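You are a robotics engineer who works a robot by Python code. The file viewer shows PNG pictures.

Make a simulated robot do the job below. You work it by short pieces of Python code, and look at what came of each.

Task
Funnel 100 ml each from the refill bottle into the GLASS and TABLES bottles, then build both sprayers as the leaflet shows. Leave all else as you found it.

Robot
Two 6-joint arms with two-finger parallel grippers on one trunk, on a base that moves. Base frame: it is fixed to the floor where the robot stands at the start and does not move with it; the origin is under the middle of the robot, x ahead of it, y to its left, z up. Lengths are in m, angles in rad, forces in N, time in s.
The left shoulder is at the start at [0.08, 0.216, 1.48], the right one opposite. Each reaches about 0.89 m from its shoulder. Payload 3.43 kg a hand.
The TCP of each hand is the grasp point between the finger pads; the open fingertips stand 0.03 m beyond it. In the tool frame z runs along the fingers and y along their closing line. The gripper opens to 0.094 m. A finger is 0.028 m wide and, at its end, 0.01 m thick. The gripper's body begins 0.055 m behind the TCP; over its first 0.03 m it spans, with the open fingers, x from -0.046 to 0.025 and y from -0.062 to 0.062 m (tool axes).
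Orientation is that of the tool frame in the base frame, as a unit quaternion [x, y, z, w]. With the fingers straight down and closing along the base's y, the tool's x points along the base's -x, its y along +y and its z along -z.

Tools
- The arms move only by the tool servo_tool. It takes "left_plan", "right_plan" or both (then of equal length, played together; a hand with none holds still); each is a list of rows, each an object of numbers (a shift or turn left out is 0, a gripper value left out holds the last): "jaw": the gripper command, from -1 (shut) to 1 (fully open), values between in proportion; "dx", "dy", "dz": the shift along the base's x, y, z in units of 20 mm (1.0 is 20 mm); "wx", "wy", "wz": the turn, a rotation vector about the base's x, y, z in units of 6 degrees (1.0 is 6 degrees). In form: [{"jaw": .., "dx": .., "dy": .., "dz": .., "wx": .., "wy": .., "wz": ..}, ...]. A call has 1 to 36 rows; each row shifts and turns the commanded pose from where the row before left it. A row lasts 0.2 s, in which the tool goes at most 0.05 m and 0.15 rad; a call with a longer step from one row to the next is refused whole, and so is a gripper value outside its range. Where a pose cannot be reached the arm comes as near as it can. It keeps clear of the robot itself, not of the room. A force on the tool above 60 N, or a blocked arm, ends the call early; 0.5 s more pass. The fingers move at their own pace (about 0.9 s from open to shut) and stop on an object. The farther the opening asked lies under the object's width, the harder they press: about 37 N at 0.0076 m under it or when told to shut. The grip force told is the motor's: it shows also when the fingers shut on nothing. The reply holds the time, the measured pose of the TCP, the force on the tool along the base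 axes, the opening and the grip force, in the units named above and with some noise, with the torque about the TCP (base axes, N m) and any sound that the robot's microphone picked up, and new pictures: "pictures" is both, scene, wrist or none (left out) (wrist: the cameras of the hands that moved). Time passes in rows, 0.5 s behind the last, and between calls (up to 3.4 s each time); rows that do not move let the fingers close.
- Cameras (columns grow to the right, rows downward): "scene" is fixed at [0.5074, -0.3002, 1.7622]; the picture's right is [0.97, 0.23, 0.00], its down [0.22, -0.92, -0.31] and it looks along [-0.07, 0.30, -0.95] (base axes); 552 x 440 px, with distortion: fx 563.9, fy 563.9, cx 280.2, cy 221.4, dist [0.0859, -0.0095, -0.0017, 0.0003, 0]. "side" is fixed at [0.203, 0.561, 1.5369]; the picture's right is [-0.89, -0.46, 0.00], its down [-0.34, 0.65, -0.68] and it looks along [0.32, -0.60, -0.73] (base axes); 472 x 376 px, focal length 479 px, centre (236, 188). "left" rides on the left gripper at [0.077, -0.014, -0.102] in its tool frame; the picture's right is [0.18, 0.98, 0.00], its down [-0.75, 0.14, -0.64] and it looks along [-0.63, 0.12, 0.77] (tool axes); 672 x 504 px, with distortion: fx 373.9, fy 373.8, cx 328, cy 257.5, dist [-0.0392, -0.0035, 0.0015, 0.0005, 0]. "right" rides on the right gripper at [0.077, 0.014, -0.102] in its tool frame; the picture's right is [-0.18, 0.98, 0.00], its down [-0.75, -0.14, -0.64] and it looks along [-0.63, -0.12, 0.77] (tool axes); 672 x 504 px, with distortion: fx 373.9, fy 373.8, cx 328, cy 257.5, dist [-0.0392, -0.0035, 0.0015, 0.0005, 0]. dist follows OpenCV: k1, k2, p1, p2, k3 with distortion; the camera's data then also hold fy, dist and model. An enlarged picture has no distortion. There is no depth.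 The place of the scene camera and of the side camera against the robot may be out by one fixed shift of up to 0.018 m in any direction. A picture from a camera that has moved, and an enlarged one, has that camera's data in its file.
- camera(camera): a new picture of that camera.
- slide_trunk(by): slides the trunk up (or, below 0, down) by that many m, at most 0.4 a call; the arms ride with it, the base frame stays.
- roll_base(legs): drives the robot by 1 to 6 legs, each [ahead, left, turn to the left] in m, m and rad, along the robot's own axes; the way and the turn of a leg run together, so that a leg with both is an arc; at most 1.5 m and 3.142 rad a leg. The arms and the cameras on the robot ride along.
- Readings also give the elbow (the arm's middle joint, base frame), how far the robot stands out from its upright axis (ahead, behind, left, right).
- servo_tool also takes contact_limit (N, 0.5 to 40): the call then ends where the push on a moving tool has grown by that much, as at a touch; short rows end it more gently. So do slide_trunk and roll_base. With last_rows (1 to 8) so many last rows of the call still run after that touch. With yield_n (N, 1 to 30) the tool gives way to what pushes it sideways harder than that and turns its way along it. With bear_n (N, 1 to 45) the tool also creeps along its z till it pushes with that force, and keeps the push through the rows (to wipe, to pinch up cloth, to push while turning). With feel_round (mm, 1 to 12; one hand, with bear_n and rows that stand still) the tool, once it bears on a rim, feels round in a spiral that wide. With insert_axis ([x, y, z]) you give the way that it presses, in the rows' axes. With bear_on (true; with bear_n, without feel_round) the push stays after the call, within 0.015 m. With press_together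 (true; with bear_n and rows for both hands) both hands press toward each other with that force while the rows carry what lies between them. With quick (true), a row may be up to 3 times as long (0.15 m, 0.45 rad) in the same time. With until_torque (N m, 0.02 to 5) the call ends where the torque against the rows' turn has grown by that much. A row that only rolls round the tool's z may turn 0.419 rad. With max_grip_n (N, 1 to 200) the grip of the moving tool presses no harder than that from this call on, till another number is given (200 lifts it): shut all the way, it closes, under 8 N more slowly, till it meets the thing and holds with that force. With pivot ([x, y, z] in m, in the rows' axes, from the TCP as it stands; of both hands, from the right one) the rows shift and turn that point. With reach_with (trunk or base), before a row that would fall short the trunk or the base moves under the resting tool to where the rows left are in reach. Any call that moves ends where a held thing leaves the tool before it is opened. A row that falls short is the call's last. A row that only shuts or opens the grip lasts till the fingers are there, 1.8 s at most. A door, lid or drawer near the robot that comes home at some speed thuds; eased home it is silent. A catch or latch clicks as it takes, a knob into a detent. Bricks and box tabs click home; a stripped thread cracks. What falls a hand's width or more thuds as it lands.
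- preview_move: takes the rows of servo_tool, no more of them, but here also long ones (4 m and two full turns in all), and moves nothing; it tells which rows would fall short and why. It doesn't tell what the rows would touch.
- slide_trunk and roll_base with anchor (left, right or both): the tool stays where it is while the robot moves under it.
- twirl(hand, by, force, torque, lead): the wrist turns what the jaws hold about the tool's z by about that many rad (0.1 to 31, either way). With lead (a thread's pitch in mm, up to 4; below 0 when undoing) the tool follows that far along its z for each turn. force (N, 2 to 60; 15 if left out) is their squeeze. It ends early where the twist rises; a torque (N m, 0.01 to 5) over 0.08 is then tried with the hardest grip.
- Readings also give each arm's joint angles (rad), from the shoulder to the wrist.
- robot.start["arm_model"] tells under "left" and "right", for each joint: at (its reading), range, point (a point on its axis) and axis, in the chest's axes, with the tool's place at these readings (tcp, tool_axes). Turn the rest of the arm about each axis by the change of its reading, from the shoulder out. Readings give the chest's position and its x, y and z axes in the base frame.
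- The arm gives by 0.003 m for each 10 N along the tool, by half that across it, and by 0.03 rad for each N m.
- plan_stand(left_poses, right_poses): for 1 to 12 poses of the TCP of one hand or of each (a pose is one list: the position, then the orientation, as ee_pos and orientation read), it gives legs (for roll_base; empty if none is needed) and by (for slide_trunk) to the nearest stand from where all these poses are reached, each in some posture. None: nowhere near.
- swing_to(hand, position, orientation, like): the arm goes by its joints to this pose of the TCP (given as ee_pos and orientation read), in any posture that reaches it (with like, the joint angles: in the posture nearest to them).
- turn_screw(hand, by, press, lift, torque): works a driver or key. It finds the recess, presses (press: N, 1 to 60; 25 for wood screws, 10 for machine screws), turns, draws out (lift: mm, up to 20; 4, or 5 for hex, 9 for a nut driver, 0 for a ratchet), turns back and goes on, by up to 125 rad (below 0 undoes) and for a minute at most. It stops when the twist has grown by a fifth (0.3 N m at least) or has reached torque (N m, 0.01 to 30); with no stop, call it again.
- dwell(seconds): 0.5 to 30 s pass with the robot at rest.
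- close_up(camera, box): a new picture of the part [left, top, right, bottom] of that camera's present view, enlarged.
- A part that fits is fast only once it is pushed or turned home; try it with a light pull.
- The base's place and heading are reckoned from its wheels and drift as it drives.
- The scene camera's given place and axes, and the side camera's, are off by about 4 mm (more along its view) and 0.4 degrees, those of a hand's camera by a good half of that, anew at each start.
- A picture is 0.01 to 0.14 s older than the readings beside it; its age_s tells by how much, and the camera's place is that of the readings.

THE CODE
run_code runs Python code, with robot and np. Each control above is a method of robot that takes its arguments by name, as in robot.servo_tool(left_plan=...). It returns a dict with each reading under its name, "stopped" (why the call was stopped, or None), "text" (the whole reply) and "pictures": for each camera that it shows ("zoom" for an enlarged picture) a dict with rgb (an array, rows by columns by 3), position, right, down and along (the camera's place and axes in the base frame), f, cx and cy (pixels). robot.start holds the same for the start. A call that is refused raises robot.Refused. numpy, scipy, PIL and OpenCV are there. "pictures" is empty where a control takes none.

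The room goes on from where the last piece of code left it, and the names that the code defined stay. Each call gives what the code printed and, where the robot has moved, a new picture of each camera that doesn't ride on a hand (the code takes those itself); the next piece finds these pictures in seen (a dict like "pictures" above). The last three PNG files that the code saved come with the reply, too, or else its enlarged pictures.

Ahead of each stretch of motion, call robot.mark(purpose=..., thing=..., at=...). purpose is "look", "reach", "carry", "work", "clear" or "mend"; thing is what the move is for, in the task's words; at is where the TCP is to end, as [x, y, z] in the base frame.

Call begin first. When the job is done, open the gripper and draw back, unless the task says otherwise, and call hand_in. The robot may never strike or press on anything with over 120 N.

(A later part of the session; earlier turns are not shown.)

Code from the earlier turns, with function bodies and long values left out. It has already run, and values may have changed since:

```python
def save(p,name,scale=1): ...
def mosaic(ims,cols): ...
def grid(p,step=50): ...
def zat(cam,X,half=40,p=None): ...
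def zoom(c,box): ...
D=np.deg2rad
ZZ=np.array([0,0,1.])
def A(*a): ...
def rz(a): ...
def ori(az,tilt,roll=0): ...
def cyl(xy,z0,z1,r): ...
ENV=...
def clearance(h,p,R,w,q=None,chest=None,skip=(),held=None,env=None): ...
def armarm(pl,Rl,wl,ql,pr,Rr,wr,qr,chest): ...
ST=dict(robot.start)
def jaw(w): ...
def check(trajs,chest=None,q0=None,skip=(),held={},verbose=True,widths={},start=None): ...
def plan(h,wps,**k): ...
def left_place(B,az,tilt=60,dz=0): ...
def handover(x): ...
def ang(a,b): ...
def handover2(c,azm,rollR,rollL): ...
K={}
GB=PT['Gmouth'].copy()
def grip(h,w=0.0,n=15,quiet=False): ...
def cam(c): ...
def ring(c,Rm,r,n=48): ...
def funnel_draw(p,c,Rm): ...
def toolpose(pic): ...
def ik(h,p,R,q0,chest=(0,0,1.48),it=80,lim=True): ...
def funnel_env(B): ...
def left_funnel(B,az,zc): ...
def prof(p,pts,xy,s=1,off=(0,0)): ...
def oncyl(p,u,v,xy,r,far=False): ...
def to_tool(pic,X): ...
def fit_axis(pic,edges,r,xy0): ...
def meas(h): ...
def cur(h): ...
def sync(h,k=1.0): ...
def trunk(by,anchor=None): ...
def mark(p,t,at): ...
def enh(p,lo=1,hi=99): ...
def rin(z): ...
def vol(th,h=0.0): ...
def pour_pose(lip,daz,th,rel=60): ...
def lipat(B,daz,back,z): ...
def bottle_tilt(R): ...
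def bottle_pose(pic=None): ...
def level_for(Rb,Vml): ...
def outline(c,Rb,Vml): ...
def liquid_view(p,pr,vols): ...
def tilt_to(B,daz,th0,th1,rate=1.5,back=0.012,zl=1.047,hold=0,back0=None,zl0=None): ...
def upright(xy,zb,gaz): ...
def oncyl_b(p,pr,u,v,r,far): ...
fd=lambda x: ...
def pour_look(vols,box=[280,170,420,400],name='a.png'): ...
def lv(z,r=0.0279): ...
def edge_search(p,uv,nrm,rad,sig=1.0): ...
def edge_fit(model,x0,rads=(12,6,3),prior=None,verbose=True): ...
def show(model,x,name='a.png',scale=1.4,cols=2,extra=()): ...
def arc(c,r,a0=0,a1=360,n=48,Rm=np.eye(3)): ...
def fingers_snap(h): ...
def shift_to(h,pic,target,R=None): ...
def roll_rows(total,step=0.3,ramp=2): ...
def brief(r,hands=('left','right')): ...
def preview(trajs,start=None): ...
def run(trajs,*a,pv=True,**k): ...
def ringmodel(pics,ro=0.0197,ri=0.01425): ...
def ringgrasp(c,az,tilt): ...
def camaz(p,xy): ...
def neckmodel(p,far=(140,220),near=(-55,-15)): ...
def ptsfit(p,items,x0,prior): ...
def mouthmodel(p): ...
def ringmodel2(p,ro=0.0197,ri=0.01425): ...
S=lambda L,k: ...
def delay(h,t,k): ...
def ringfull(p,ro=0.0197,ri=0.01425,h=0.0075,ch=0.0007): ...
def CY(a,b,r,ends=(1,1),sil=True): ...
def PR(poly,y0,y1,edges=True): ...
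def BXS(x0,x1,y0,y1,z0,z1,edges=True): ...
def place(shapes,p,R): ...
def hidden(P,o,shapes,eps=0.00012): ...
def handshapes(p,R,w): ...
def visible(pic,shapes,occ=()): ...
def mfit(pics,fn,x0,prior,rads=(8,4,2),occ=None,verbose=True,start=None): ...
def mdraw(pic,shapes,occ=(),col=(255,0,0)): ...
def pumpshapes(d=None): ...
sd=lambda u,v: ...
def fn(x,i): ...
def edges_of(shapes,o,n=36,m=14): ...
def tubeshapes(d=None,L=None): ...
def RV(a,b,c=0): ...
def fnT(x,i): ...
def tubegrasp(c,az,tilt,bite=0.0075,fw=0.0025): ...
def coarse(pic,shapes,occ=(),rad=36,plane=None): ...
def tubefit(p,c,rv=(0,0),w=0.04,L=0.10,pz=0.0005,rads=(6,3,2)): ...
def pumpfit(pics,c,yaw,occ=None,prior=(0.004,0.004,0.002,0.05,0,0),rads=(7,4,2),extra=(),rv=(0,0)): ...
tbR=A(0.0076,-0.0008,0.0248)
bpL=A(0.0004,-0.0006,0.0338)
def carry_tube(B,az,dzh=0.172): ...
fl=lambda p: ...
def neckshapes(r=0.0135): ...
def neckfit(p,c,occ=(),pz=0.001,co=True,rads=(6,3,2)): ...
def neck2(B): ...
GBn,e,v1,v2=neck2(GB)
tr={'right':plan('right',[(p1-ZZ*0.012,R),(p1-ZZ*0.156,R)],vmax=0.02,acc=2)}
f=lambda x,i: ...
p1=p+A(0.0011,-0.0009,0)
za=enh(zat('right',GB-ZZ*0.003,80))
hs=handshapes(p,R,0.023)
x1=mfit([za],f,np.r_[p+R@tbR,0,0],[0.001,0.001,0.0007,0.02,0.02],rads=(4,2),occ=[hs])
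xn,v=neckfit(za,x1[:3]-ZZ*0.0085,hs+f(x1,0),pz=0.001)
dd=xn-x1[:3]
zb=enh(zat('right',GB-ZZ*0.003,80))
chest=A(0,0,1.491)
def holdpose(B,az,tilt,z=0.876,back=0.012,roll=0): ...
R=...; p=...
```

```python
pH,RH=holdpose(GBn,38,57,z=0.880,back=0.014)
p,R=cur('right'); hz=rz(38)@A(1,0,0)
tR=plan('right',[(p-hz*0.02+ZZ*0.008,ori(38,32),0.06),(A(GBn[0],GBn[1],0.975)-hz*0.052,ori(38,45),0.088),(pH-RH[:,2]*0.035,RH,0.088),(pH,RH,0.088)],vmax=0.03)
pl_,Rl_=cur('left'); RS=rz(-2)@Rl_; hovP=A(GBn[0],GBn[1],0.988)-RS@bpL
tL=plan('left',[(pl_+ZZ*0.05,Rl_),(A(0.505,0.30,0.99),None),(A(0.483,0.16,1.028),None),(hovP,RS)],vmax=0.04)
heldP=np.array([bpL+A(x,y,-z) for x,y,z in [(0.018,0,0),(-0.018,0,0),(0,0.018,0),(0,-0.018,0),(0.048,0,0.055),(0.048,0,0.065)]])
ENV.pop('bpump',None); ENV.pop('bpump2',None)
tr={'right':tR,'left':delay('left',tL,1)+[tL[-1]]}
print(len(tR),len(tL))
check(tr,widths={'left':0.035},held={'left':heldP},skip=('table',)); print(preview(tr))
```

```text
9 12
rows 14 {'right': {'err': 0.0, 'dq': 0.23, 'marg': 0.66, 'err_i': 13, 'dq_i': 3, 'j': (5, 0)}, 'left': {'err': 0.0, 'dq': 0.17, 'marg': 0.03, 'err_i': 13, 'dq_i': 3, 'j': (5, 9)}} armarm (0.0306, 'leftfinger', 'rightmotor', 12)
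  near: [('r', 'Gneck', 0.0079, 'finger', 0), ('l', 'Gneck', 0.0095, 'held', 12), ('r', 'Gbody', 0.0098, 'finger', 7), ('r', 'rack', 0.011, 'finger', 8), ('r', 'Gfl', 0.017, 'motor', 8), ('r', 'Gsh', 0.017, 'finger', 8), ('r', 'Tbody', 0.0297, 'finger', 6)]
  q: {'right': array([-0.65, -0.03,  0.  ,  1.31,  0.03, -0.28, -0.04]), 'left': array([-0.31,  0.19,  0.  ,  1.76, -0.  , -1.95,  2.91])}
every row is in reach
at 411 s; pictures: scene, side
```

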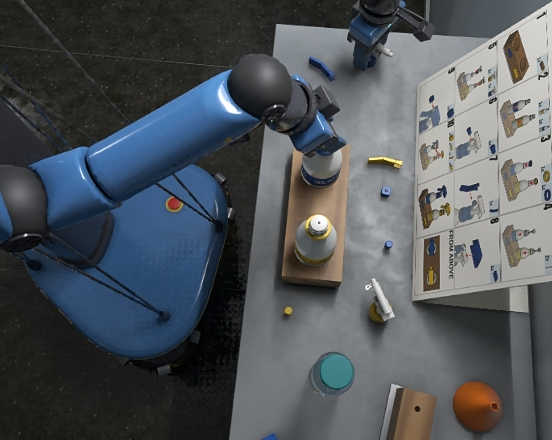

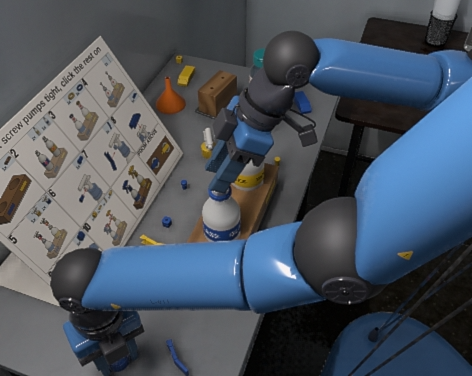

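```python
tr['right']=[(p_,R_,0.088) for p_,R_,w in tR]
mark('carry','blue pump',hovP)
r=run(tr)
pr44=cam('right'); pl44=cam('left'); b44=enh(zat('left',GBn+ZZ*0.02,150,pl44))
s44=enh(zat('scene',GBn+ZZ*0.02,40)); d44=enh(zat('side',GBn+ZZ*0.02,36))
save(mosaic([pr44['rgb'],grid(b44)],2),'a.png',1.45); save(mosaic([grid(s44),grid(d44)],2),'b.png',1.7)
```

```text
t=414.6 stopped=None chest=1.491
 right p=[0.4669, 0.0844, 0.8886] q=[-0.65 -0.04  0.    1.31  0.03 -0.28 -0.03] w=0.0876 g=0.1 F=[0.5, 0.5, -0.2] T=[0.02, -0.02, 0.04]
 left p=[0.4746, 0.0896, 1.0202] q=[-0.31  0.19  0.    1.76  0.   -1.94  2.91] w=0.0349 g=18.7 F=[-0.9, -0.1, -0.3] T=[-0.03, 0.01, -0.01]
  off(mm,deg) right [-0.3  1.6  1. ] [-0.03  0.17 -0.14]
  off(mm,deg) left [-1.  -0.1 -1.6] [-0.18 -0.01 -0.31]
at 415 s; pictures: scene, side, a.png, b.png
```

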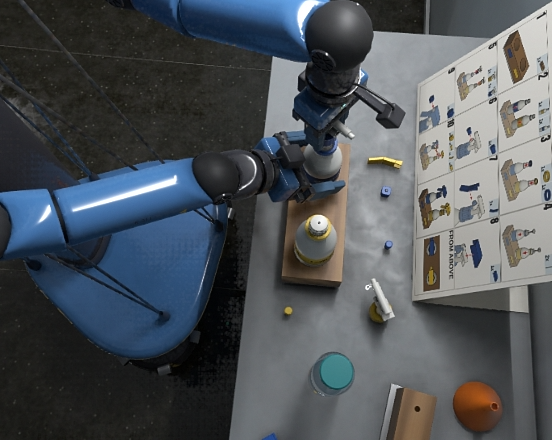

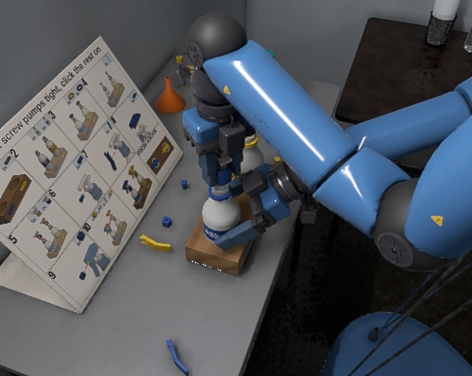

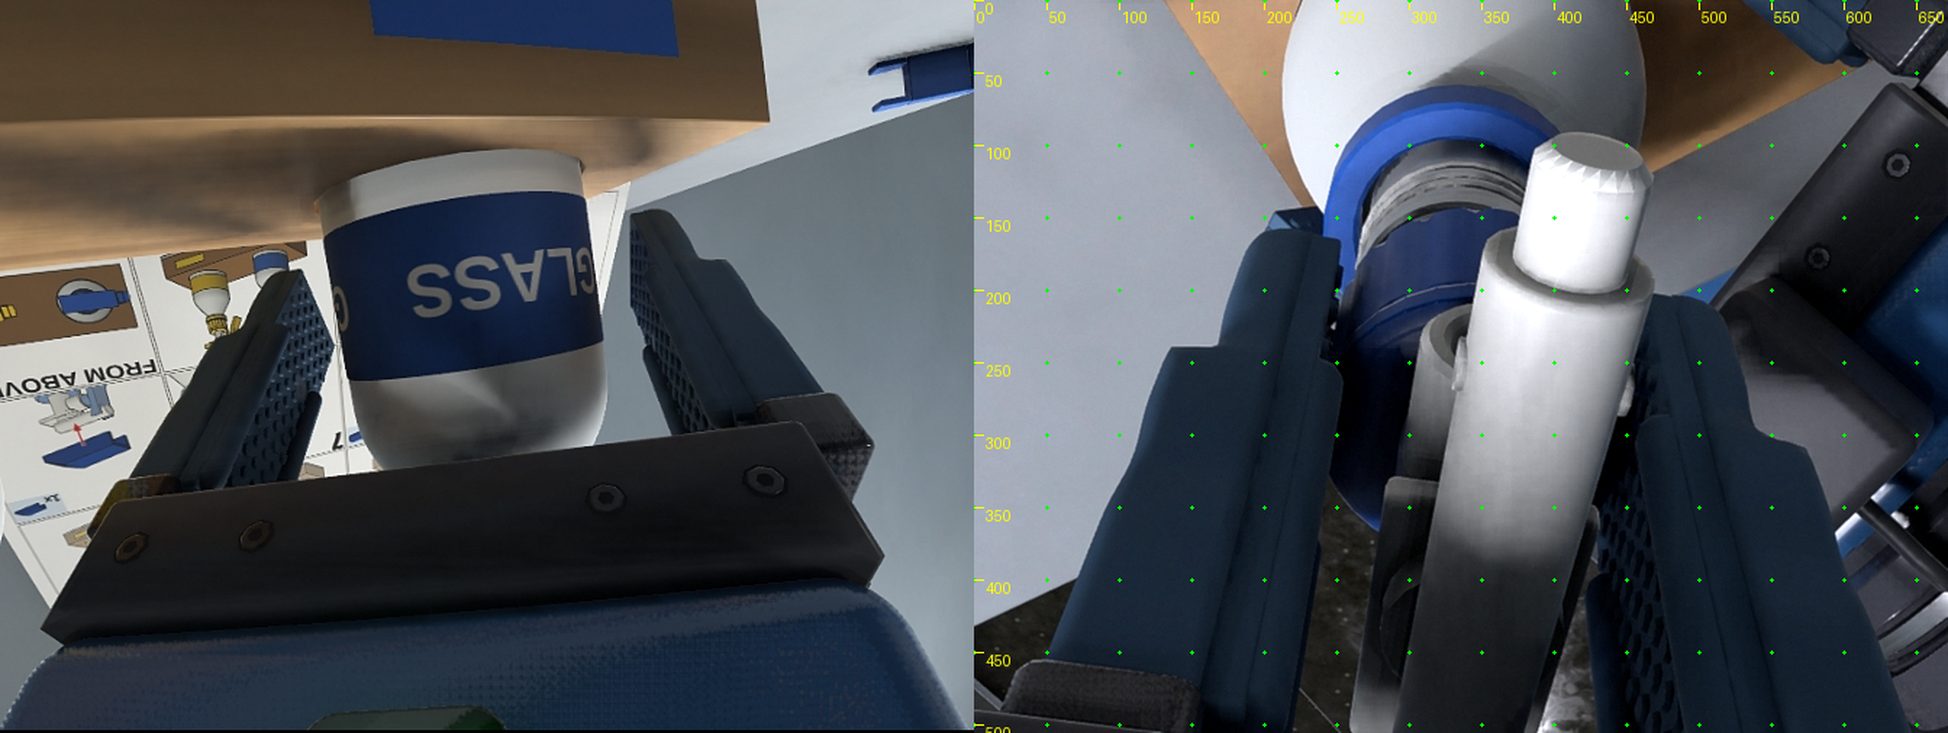

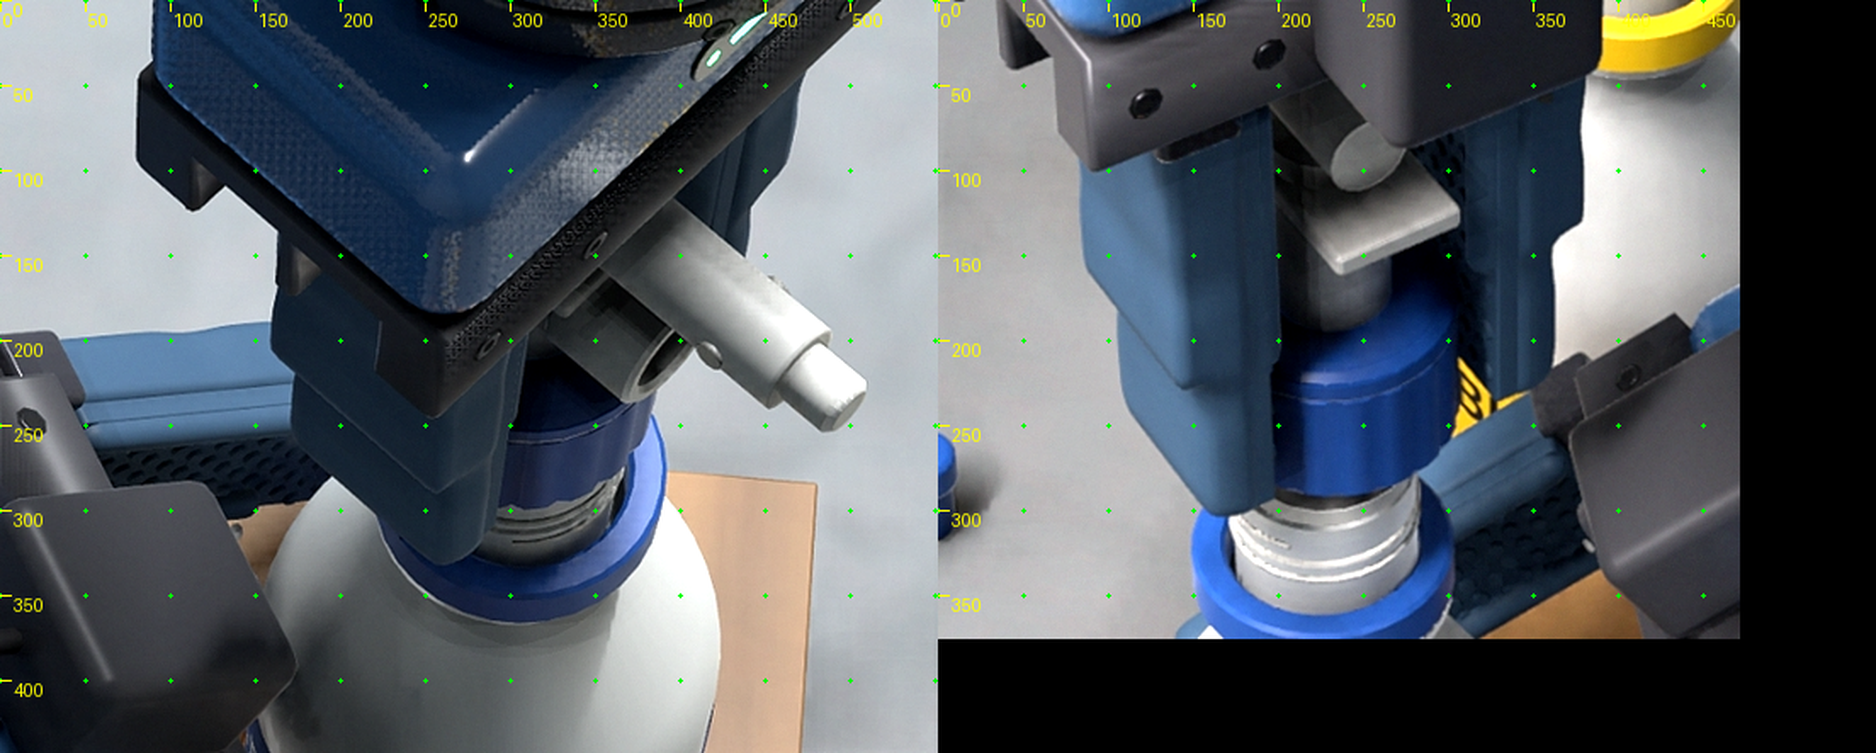

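```python
K['r44_btrig']=zoom('right',[575,10,671,100])
def bodyfit(pic,B,w=0.088):
    f=lambda x,i:[CY((x[0],x[1],0.856),(x[0],x[1],0.90),x[2],ends=(0,0))]
    x=mfit([pic],f,[B[0],B[1],0.033],[0.002,0.002,0.0005],rads=(8,4,2),occ=[handshapes(*toolpose(pic),w)])
    return x,mdraw(pic,f(x,0))
xb,v=bodyfit(enh(pr44),GBn); t=to_tool(pr44,A(xb[0],xb[1],0.88)); print(xb,t)
p,R=cur('right'); dy=t[1]+0.0008; print('dy',dy)
mark('reach','GLASS bottle',p)
r=run({'right':[(p+R[:,1]*np.clip(dy,-0.002,0.002),R,0.072)]+[(p+R[:,1]*np.clip(dy,-0.002,0.002),R,0.0)]*6},max_grip_n=200,free=False)
save(v,'c.png',1.2)
s45=enh(zat('scene',GBn+ZZ*0.012,40)); d45=enh(zat('side',GBn+ZZ*0.008,36)); b45=enh(zat('left',GBn+ZZ*0.015,150))
save(mosaic([grid(s45),grid(d45)],2),'b.png',1.7)
```

```text
mfit median px 0.04 n 28
[0.4785 0.0891 0.0327] [ 0.0021 -0.0008  0.0152]
dy 7.792178150379603e-06
t=416.8 stopped=None chest=1.491
 right p=[0.4674, 0.0844, 0.8888] q=[-0.65 -0.04  0.    1.31  0.04 -0.28 -0.04] w=0.0681 g=36.8 F=[-0.8, 0.2, 1.1] mean=[-0.19, -0.18, 0.48] T=[0.04, 0.04, -0.02]
  off(mm,deg) right [0.3 1.1 0.9] [-0.02  0.12 -0.1 ]
at 417 s; pictures: scene, side, c.png, b.png
```

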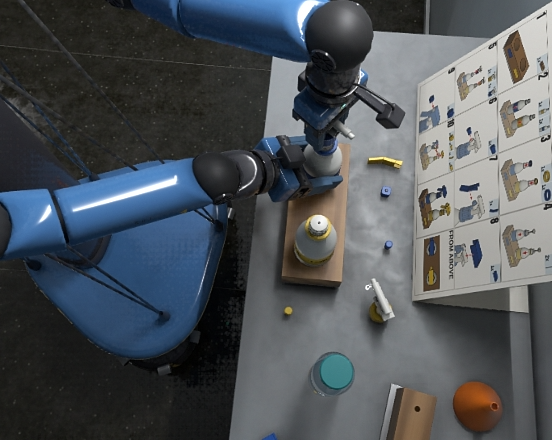

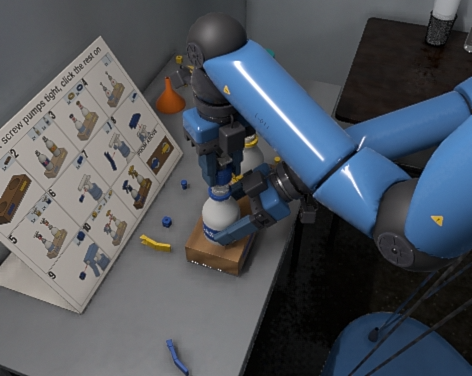

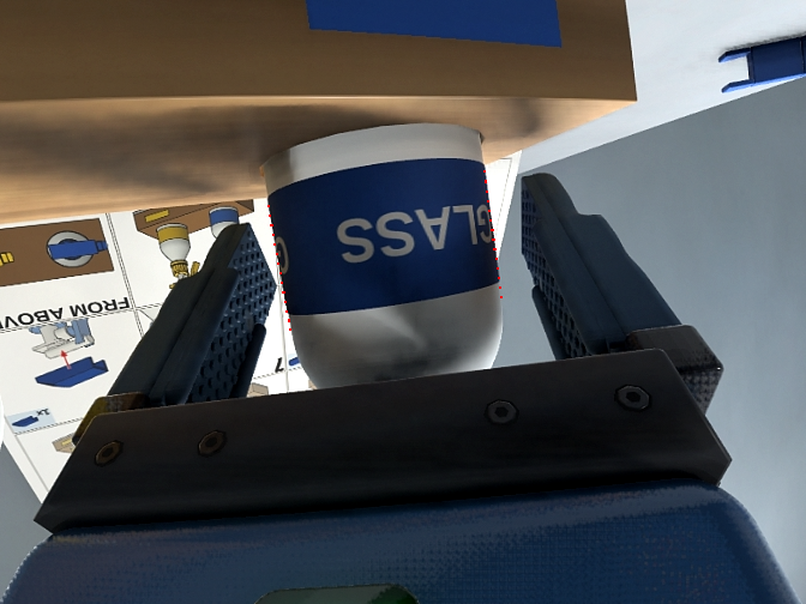

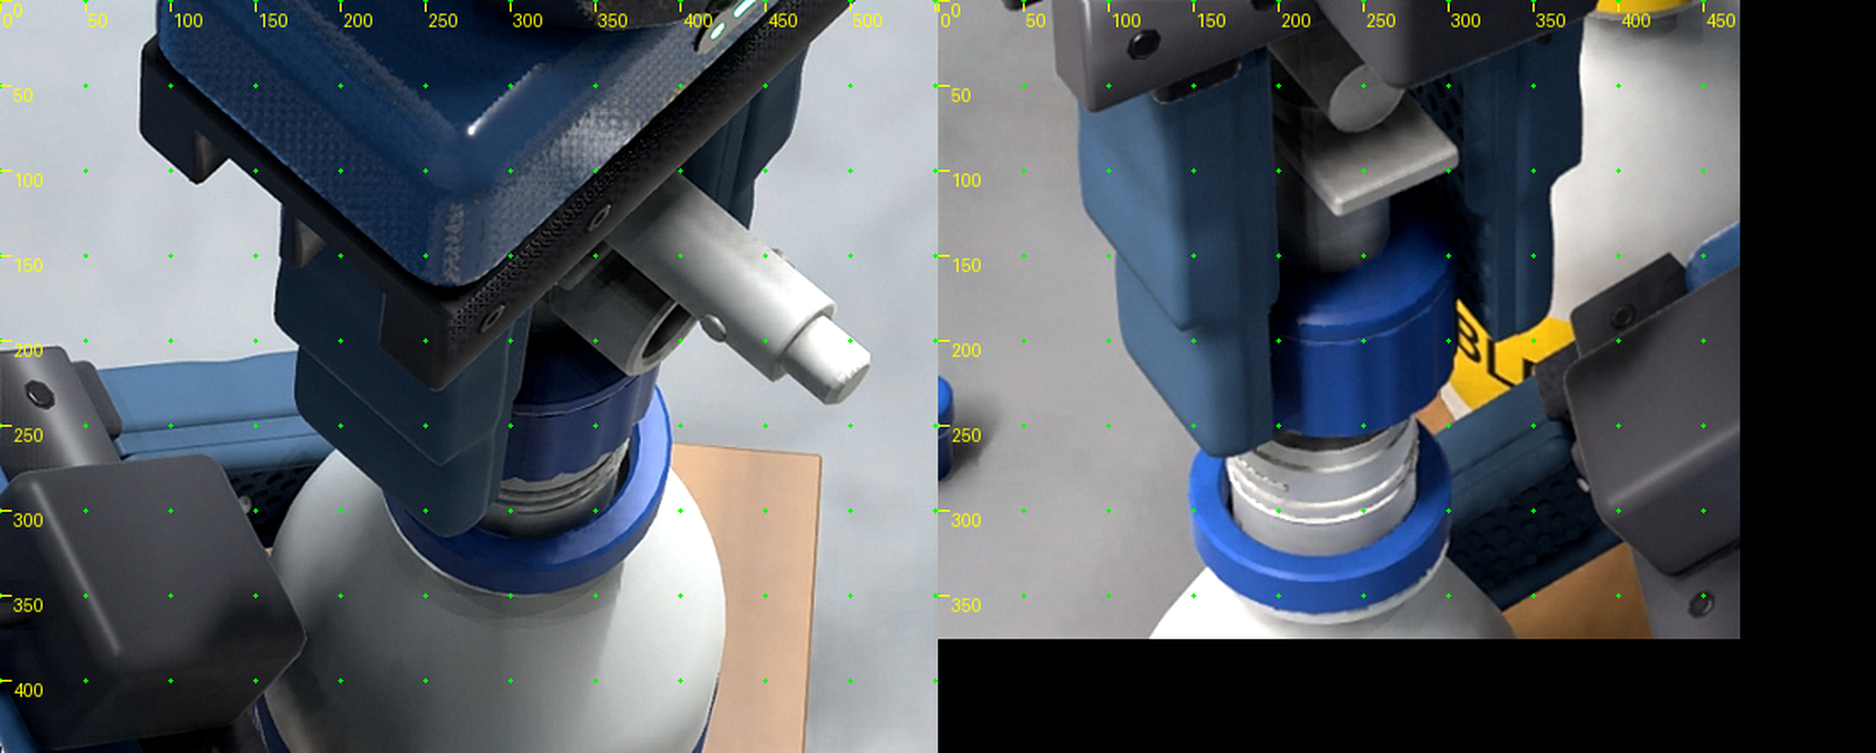

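```python
def ringshapes(): return [CY((0,0,0.0007),(0,0,0.0068),0.0196)]
def capneck(pics,B,pp,yaw,h,w=0.035,other=None):
    tp=toolpose([p for p in pics if p['cam']==h][0]); n=len(pics)
    def f(x,i):
        o=x[9+3*i:12+3*i]
        return place(pumpshapes(),x[:3]+o,rz(np.rad2deg(x[3])))+place([CY((0,0,-0.017),(0,0,-0.0001),0.0134,ends=(0,1))],x[4:7]+o,np.eye(3))+place(ringshapes(),A(x[7],x[8],x[6]-0.0242)+o,np.eye(3))
    x0=np.r_[pp,D(yaw),B,B[:2],np.zeros(3*n)]; st=x0.copy(); occ=[]
    for i,p in enumerate(pics):
        hs=handshapes(tp[0]+(pp-(tp[0]+tp[1]@held_p[h]))*(p['cam']!=h),tp[1],w-0.001)
        st[9+3*i:12+3*i]=coarse(p,f(x0,i),hs,rad=20); occ.append(place(hs,st[9+3*i:12+3*i]*(p['cam']!=h),np.eye(3)))
    x=mfit(pics,f,x0,np.r_[.003,.003,.003,.03,.003,.003,.0007,.003,.003,[0.0015]*3*n],rads=(8,5,3,2),occ=occ,start=st)
    print('neck-cap',np.round((x[4:7]-x[:3])*1000,2),'ring-cap',np.round((x[7:9]-x[:2])*1000,2),'yaw',np.rad2deg(x[3]),'offs',np.round(x[9:]*1000,1))
    return x,[mdraw(p,f(x,i),occ[i]) for i,p in enumerate(pics)]
held_p={'left':bpL}
pm,Rm=meas('left'); yw=np.rad2deg(np.arctan2(Rm[1,0],Rm[0,0]))
x,vs=capneck([s45,d45,b45],GBn,pm+Rm@bpL,yw,'left')
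save(mosaic([v['rgb'] for v in vs[:2]],2),'a.png',1.75); save(vs[2],'b.png',1.6)
```

```text
mfit median px 0.49 n 593
neck-cap [  1.81   0.83 -11.32] ring-cap [2.16 1.6 ] yaw -30.39039954529715 offs [-0.5 -1.1 -0.3  0.  -0.3 -0.7  0.8  0.9 -0.4]
at 417 s; pictures: a.png, b.png
```

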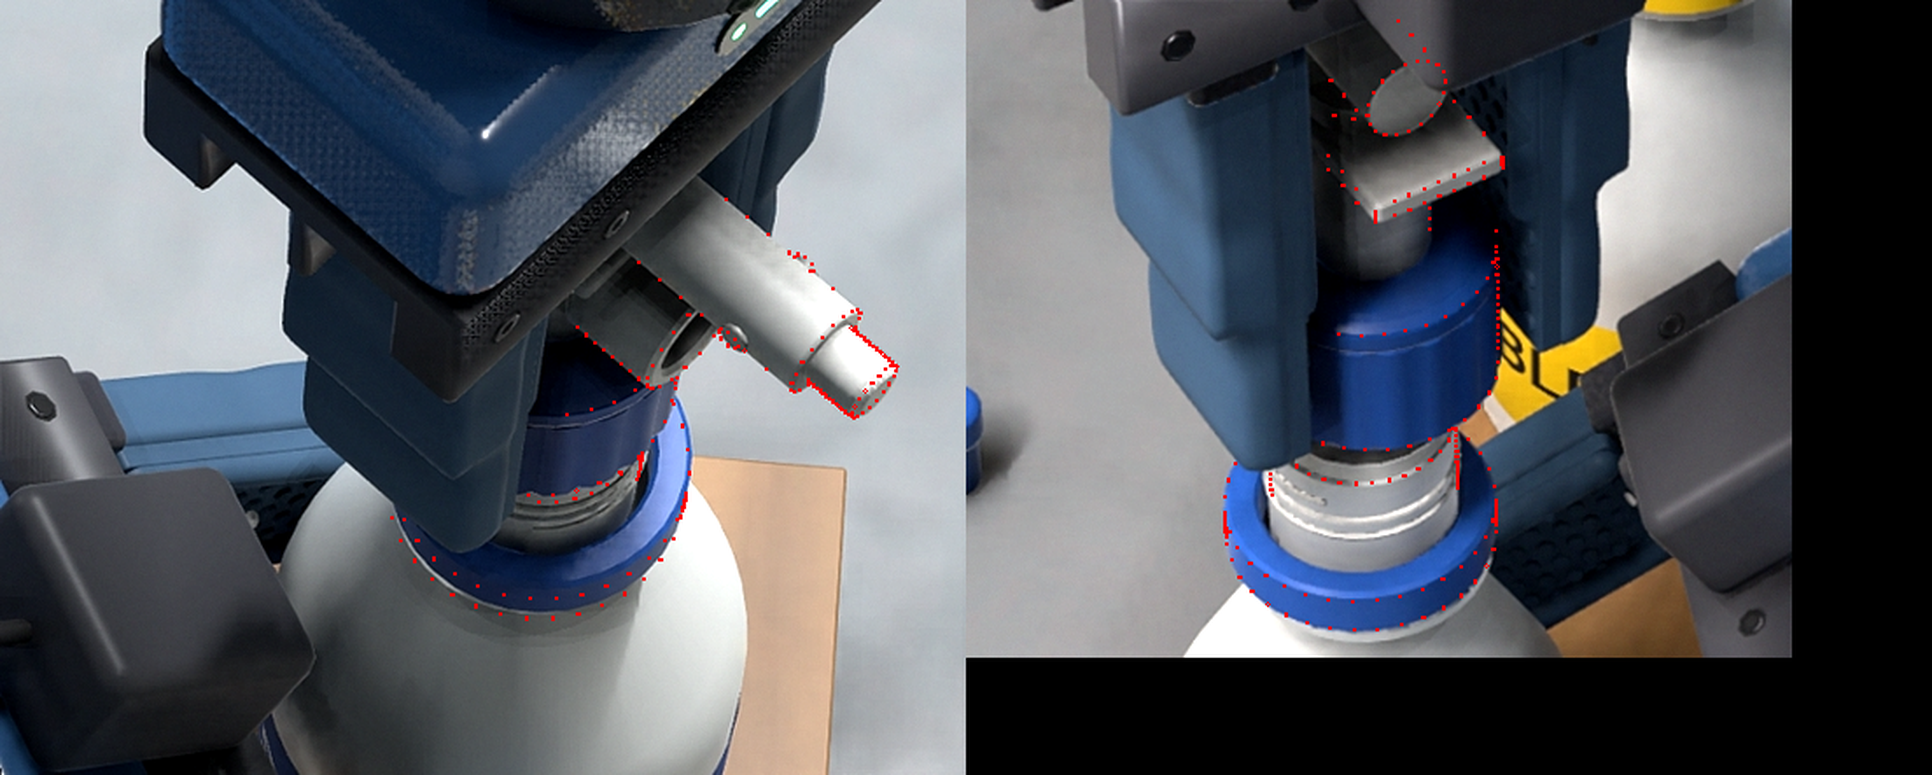

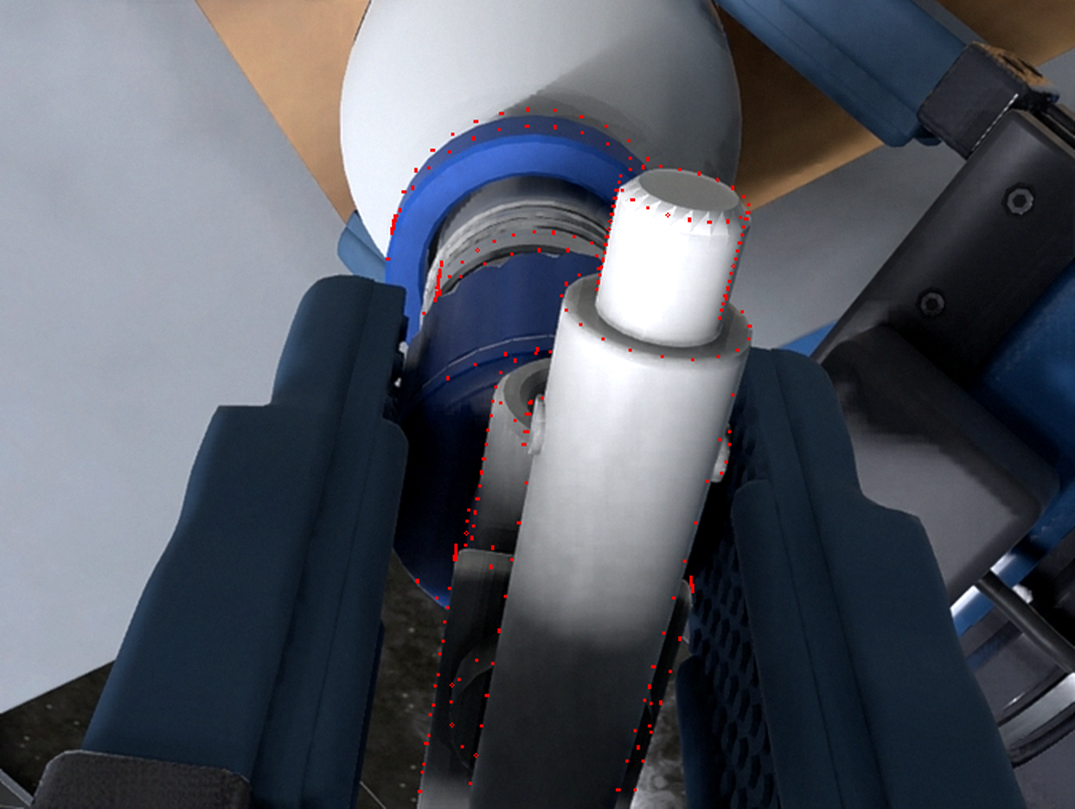

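```python
p,R=cur('left'); p1=p+A(0.0018,0.0009,0); pm0=meas('left')[0]
mark('carry','blue pump',p1-ZZ*0.02)
r=run({'left':[(p1-ZZ*z,R,0) for z in (0.001,0.003,0.006,0.009,0.012,0.015,0.018,0.021,0.024,0.027,0.030)]},jaws=False,contact_limit=5,max_grip_n=200)
print('went',np.round((meas('left')[0]-pm0)*1000,1)); brief(r,['right'])
s46=enh(zat('scene',GBn+ZZ*0.012,40)); d46=enh(zat('side',GBn+ZZ*0.008,36)); b46=enh(zat('left',GBn+ZZ*0.015,150))
save(mosaic([grid(s46),grid(d46)],2),'a.png',1.7)
```

```text
t=418.6 stopped=stopped in row 7 (left hand): the force on the tool changed by as much as was asked; the commanded pose now lies on the row's line, as far along as the tool got chest=1.491
 left p=[0.477, 0.0896, 1.0098] q=[-0.3   0.19  0.    1.73  0.   -1.91  2.9 ] w=0.0345 g=35.5 F=[0.0, 0.3, -0.1] T=[-0.01, 0.04, 0.07]
 stopped in row 7 (left hand): the force on the tool changed by as much as was asked; the commanded pose now lies on the row's line, as far along as the tool got
  off(mm,deg) left [-0.1 -1.  18.5] [ 0.02  0.08 -0.22]
went [  2.5   0.1 -10.4]
t=418.6 stopped=stopped in row 7 (left hand): the force on the tool changed by as much as was asked; the commanded pose now lies on the row's line, as far along as the tool got chest=1.491
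 right p=[0.4674, 0.0844, 0.8888] q=[-0.65 -0.04  0.    1.31  0.04 -0.28 -0.04] w=0.0681 g=36.5 F=[0.9, 1.0, 1.1] T=[0.0, 0.01, 0.0]
 stopped in row 7 (left hand): the force on the tool changed by as much as was asked; the commanded pose now lies on the row's line, as far along as the tool got
at 419 s; pictures: scene, side, a.png
```

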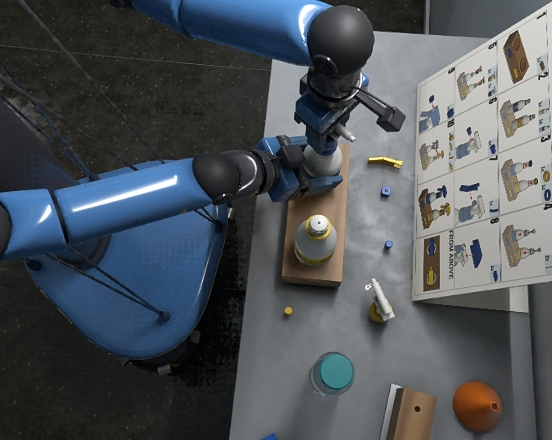

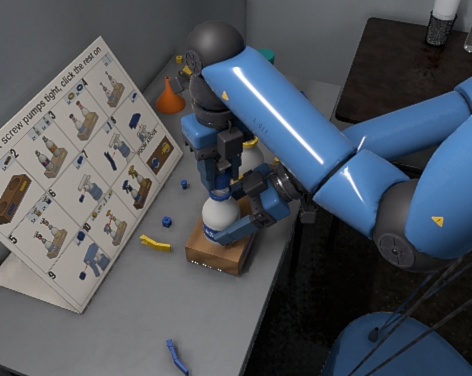

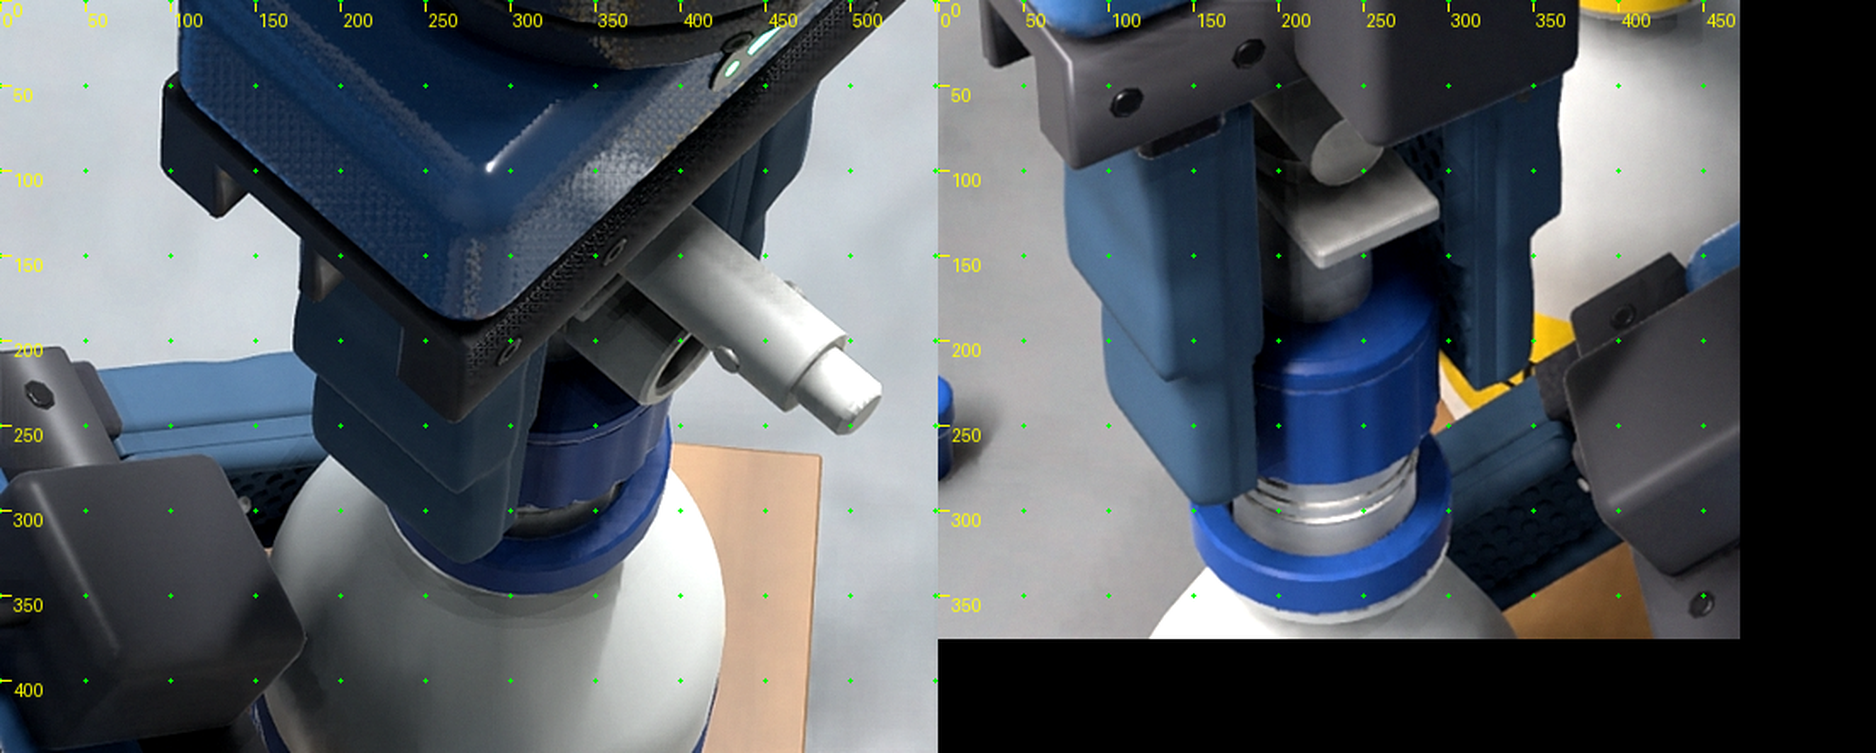

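```python
def capneck(pics,B,pp,yaw,h,w=0.035,show_=True):
    tp=toolpose([p for p in pics if p['cam']==h][0]); n=len(pics)
    def f(x,i):
        o=x[9+3*i:12+3*i]
        return place(pumpshapes(),x[:3]+o,rz(np.rad2deg(x[3])))+place([CY((0,0,-0.017),(0,0,-0.0115),0.0133,ends=(0,0)),CY((0,0,-0.0115),(0,0,-0.0001),0.0134,ends=(0,1),sil=False)],x[4:7]+o,np.eye(3))+place(ringshapes(),A(x[7],x[8],x[6]-0.0235)+o,np.eye(3))+place([CY((0,0,-0.12),(0,0,-0.068),0.0328,ends=(0,0),sil=False)],x[4:7]+o,np.eye(3))
    x0=np.r_[pp,D(yaw),B,B[:2],np.zeros(3*n)]; st=x0.copy(); occ=[]
    for i,p in enumerate(pics):
        hs=handshapes(tp[0]+(pp-(tp[0]+tp[1]@held_p[h]))*(p['cam']!=h),tp[1],w-0.001)
        st[9+3*i:12+3*i]=coarse(p,f(x0,i),hs,rad=20); occ.append(place(hs,st[9+3*i:12+3*i]*(p['cam']!=h),np.eye(3)))
    x=mfit(pics,f,x0,np.r_[.003,.003,.003,.03,.003,.003,.0007,.003,.003,[0.0015]*3*n],rads=(8,5,3,2),occ=occ,start=st)
    print('cap',np.round(x[:3],4),'neck-cap',np.round((x[4:7]-x[:3])*1000,2),'ring-cap',np.round((x[7:9]-x[:2])*1000,2),'yaw',np.rad2deg(x[3]),'offs',np.round(x[9:]*1000,1))
    return x,[mdraw(p,f(x,i),occ[i]) for i,p in enumerate(pics)]
pm,Rm=meas('left'); yw=np.rad2deg(np.arctan2(Rm[1,0],Rm[0,0]))
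xa,_=capneck([s45,d45,b45],GBn,pm+Rm@bpL+A(-0.002,0,0.0104),yw,'left')
x,vs=capneck([s46,d46,b46],GBn,pm+Rm@bpL,yw,'left')
save(mosaic([v['rgb'] for v in vs[:2]],2),'a.png',1.75); save(vs[2],'b.png',1.6)
```

```text
mfit median px 0.49 n 629
cap [0.4752 0.0887 0.9851] neck-cap [  1.83   0.36 -10.76] ring-cap [1.91 2.12] yaw -30.426174048007013 offs [-0.4 -0.7 -0.9 -0.  -0.4 -0.2  0.7  0.7 -0.2]
mfit median px 0.51 n 527
cap [0.4774 0.0897 0.9754] neck-cap [-1.27  0.25 -0.96] ring-cap [-0.4   0.87] yaw -30.383853957017198 offs [-0.4 -0.7 -0.3  0.2 -0.3 -0.6  0.2  1.1  0.4]
at 419 s; pictures: a.png, b.png
```

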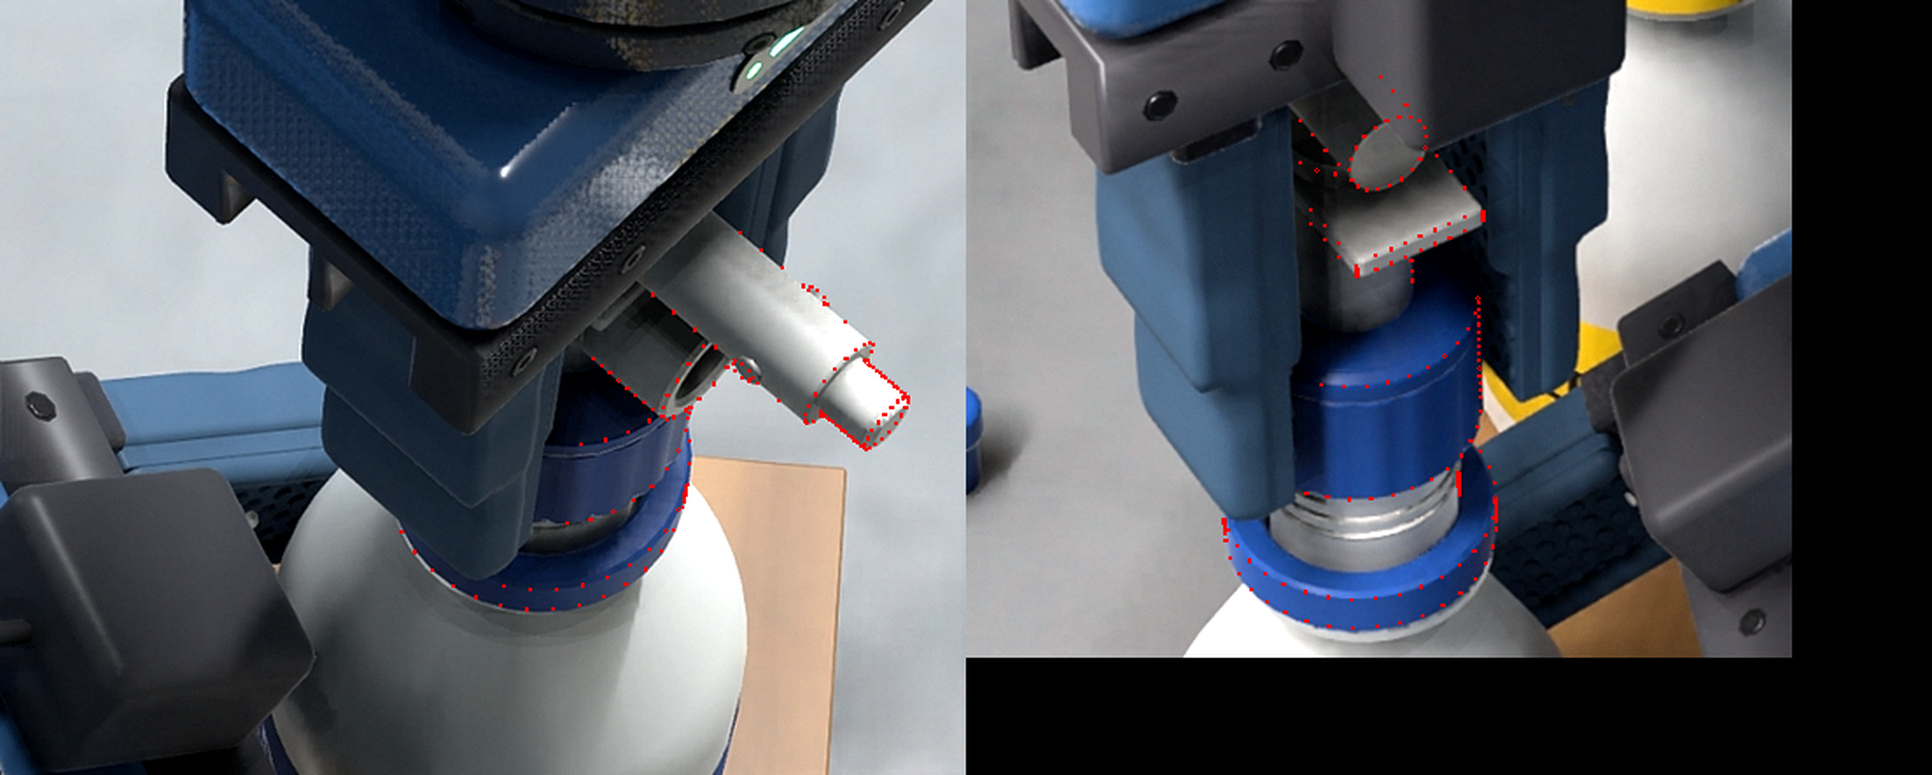

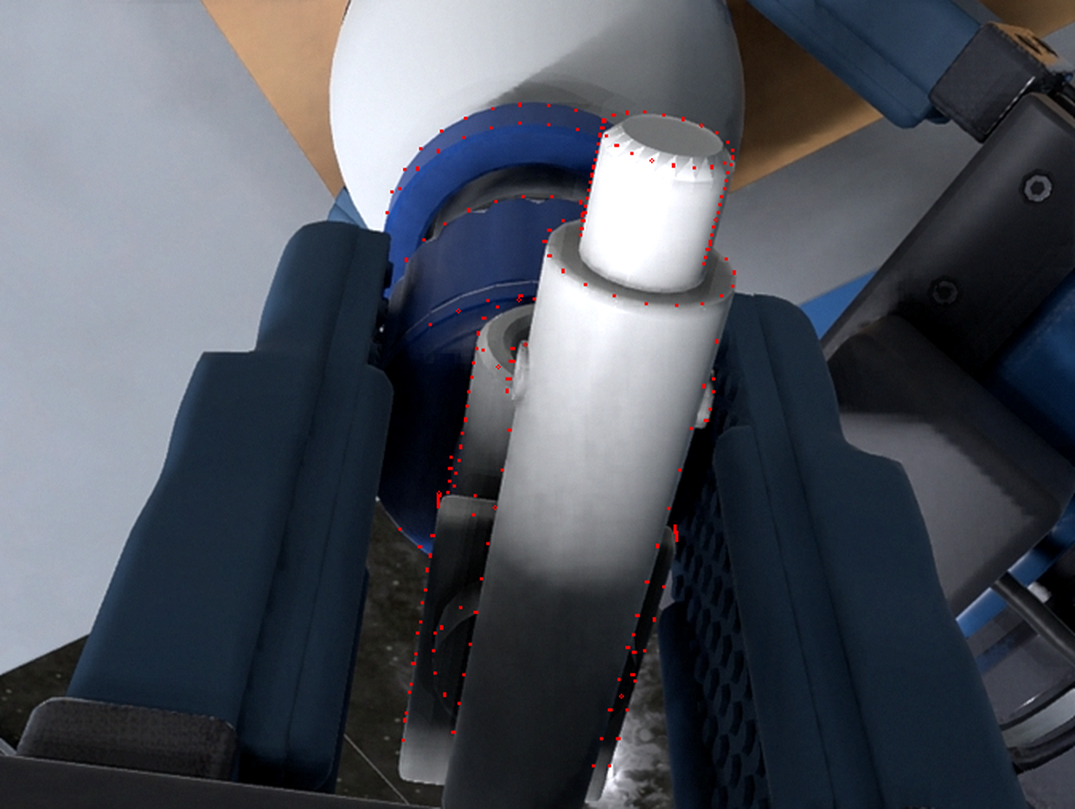

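```python
p,R=cur('left'); p1=p+A(-0.0011,0.0002,0); pm0=meas('left')[0]
r=run({'left':[(p1-ZZ*z,R,0) for z in (-0.0003,0.0,0.001,0.003,0.005,0.008,0.011,0.014,0.017,0.02)]},jaws=False,contact_limit=5)
print('went',np.round((meas('left')[0]-pm0)*1000,1))
s46=enh(zat('scene',GBn+ZZ*0.012,40)); d46=enh(zat('side',GBn+ZZ*0.008,36)); b46=enh(zat('left',GBn+ZZ*0.015,150))
pm,Rm=meas('left'); x,vs=capneck([s46,d46,b46],GBn,pm+Rm@bpL,yw,'left')
save(mosaic([v['rgb'] for v in vs[:2]],2),'a.png',1.75)
```

```text
t=421.0 stopped=stopped in row 9 (left hand): the force on the tool changed by as much as was asked; the commanded pose now lies on the row's line, as far along as the tool got chest=1.491
 left p=[0.4768, 0.0915, 0.9983] q=[-0.3   0.18  0.    1.7   0.   -1.87  2.9 ] w=0.0345 g=35.2 F=[0.2, 0.8, 0.5] T=[0.04, -0.02, -0.02]
 stopped in row 9 (left hand): the force on the tool changed by as much as was asked; the commanded pose now lies on the row's line, as far along as the tool got
  off(mm,deg) left [0.8 0.7 8.5] [ 0.1  -0.07 -0.22]
went [ -0.2   1.9 -11.5]
mfit median px 0.52 n 483
cap [0.4767 0.0907 0.9632] neck-cap [-0.27 -0.69 11.39] ring-cap [0.5  0.16] yaw -30.41208703056322 offs [-0.4 -1.2 -0.2 -0.1 -0.3 -0.2  0.5  1.4  0.2]
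at 421 s; pictures: scene, side, a.png
```

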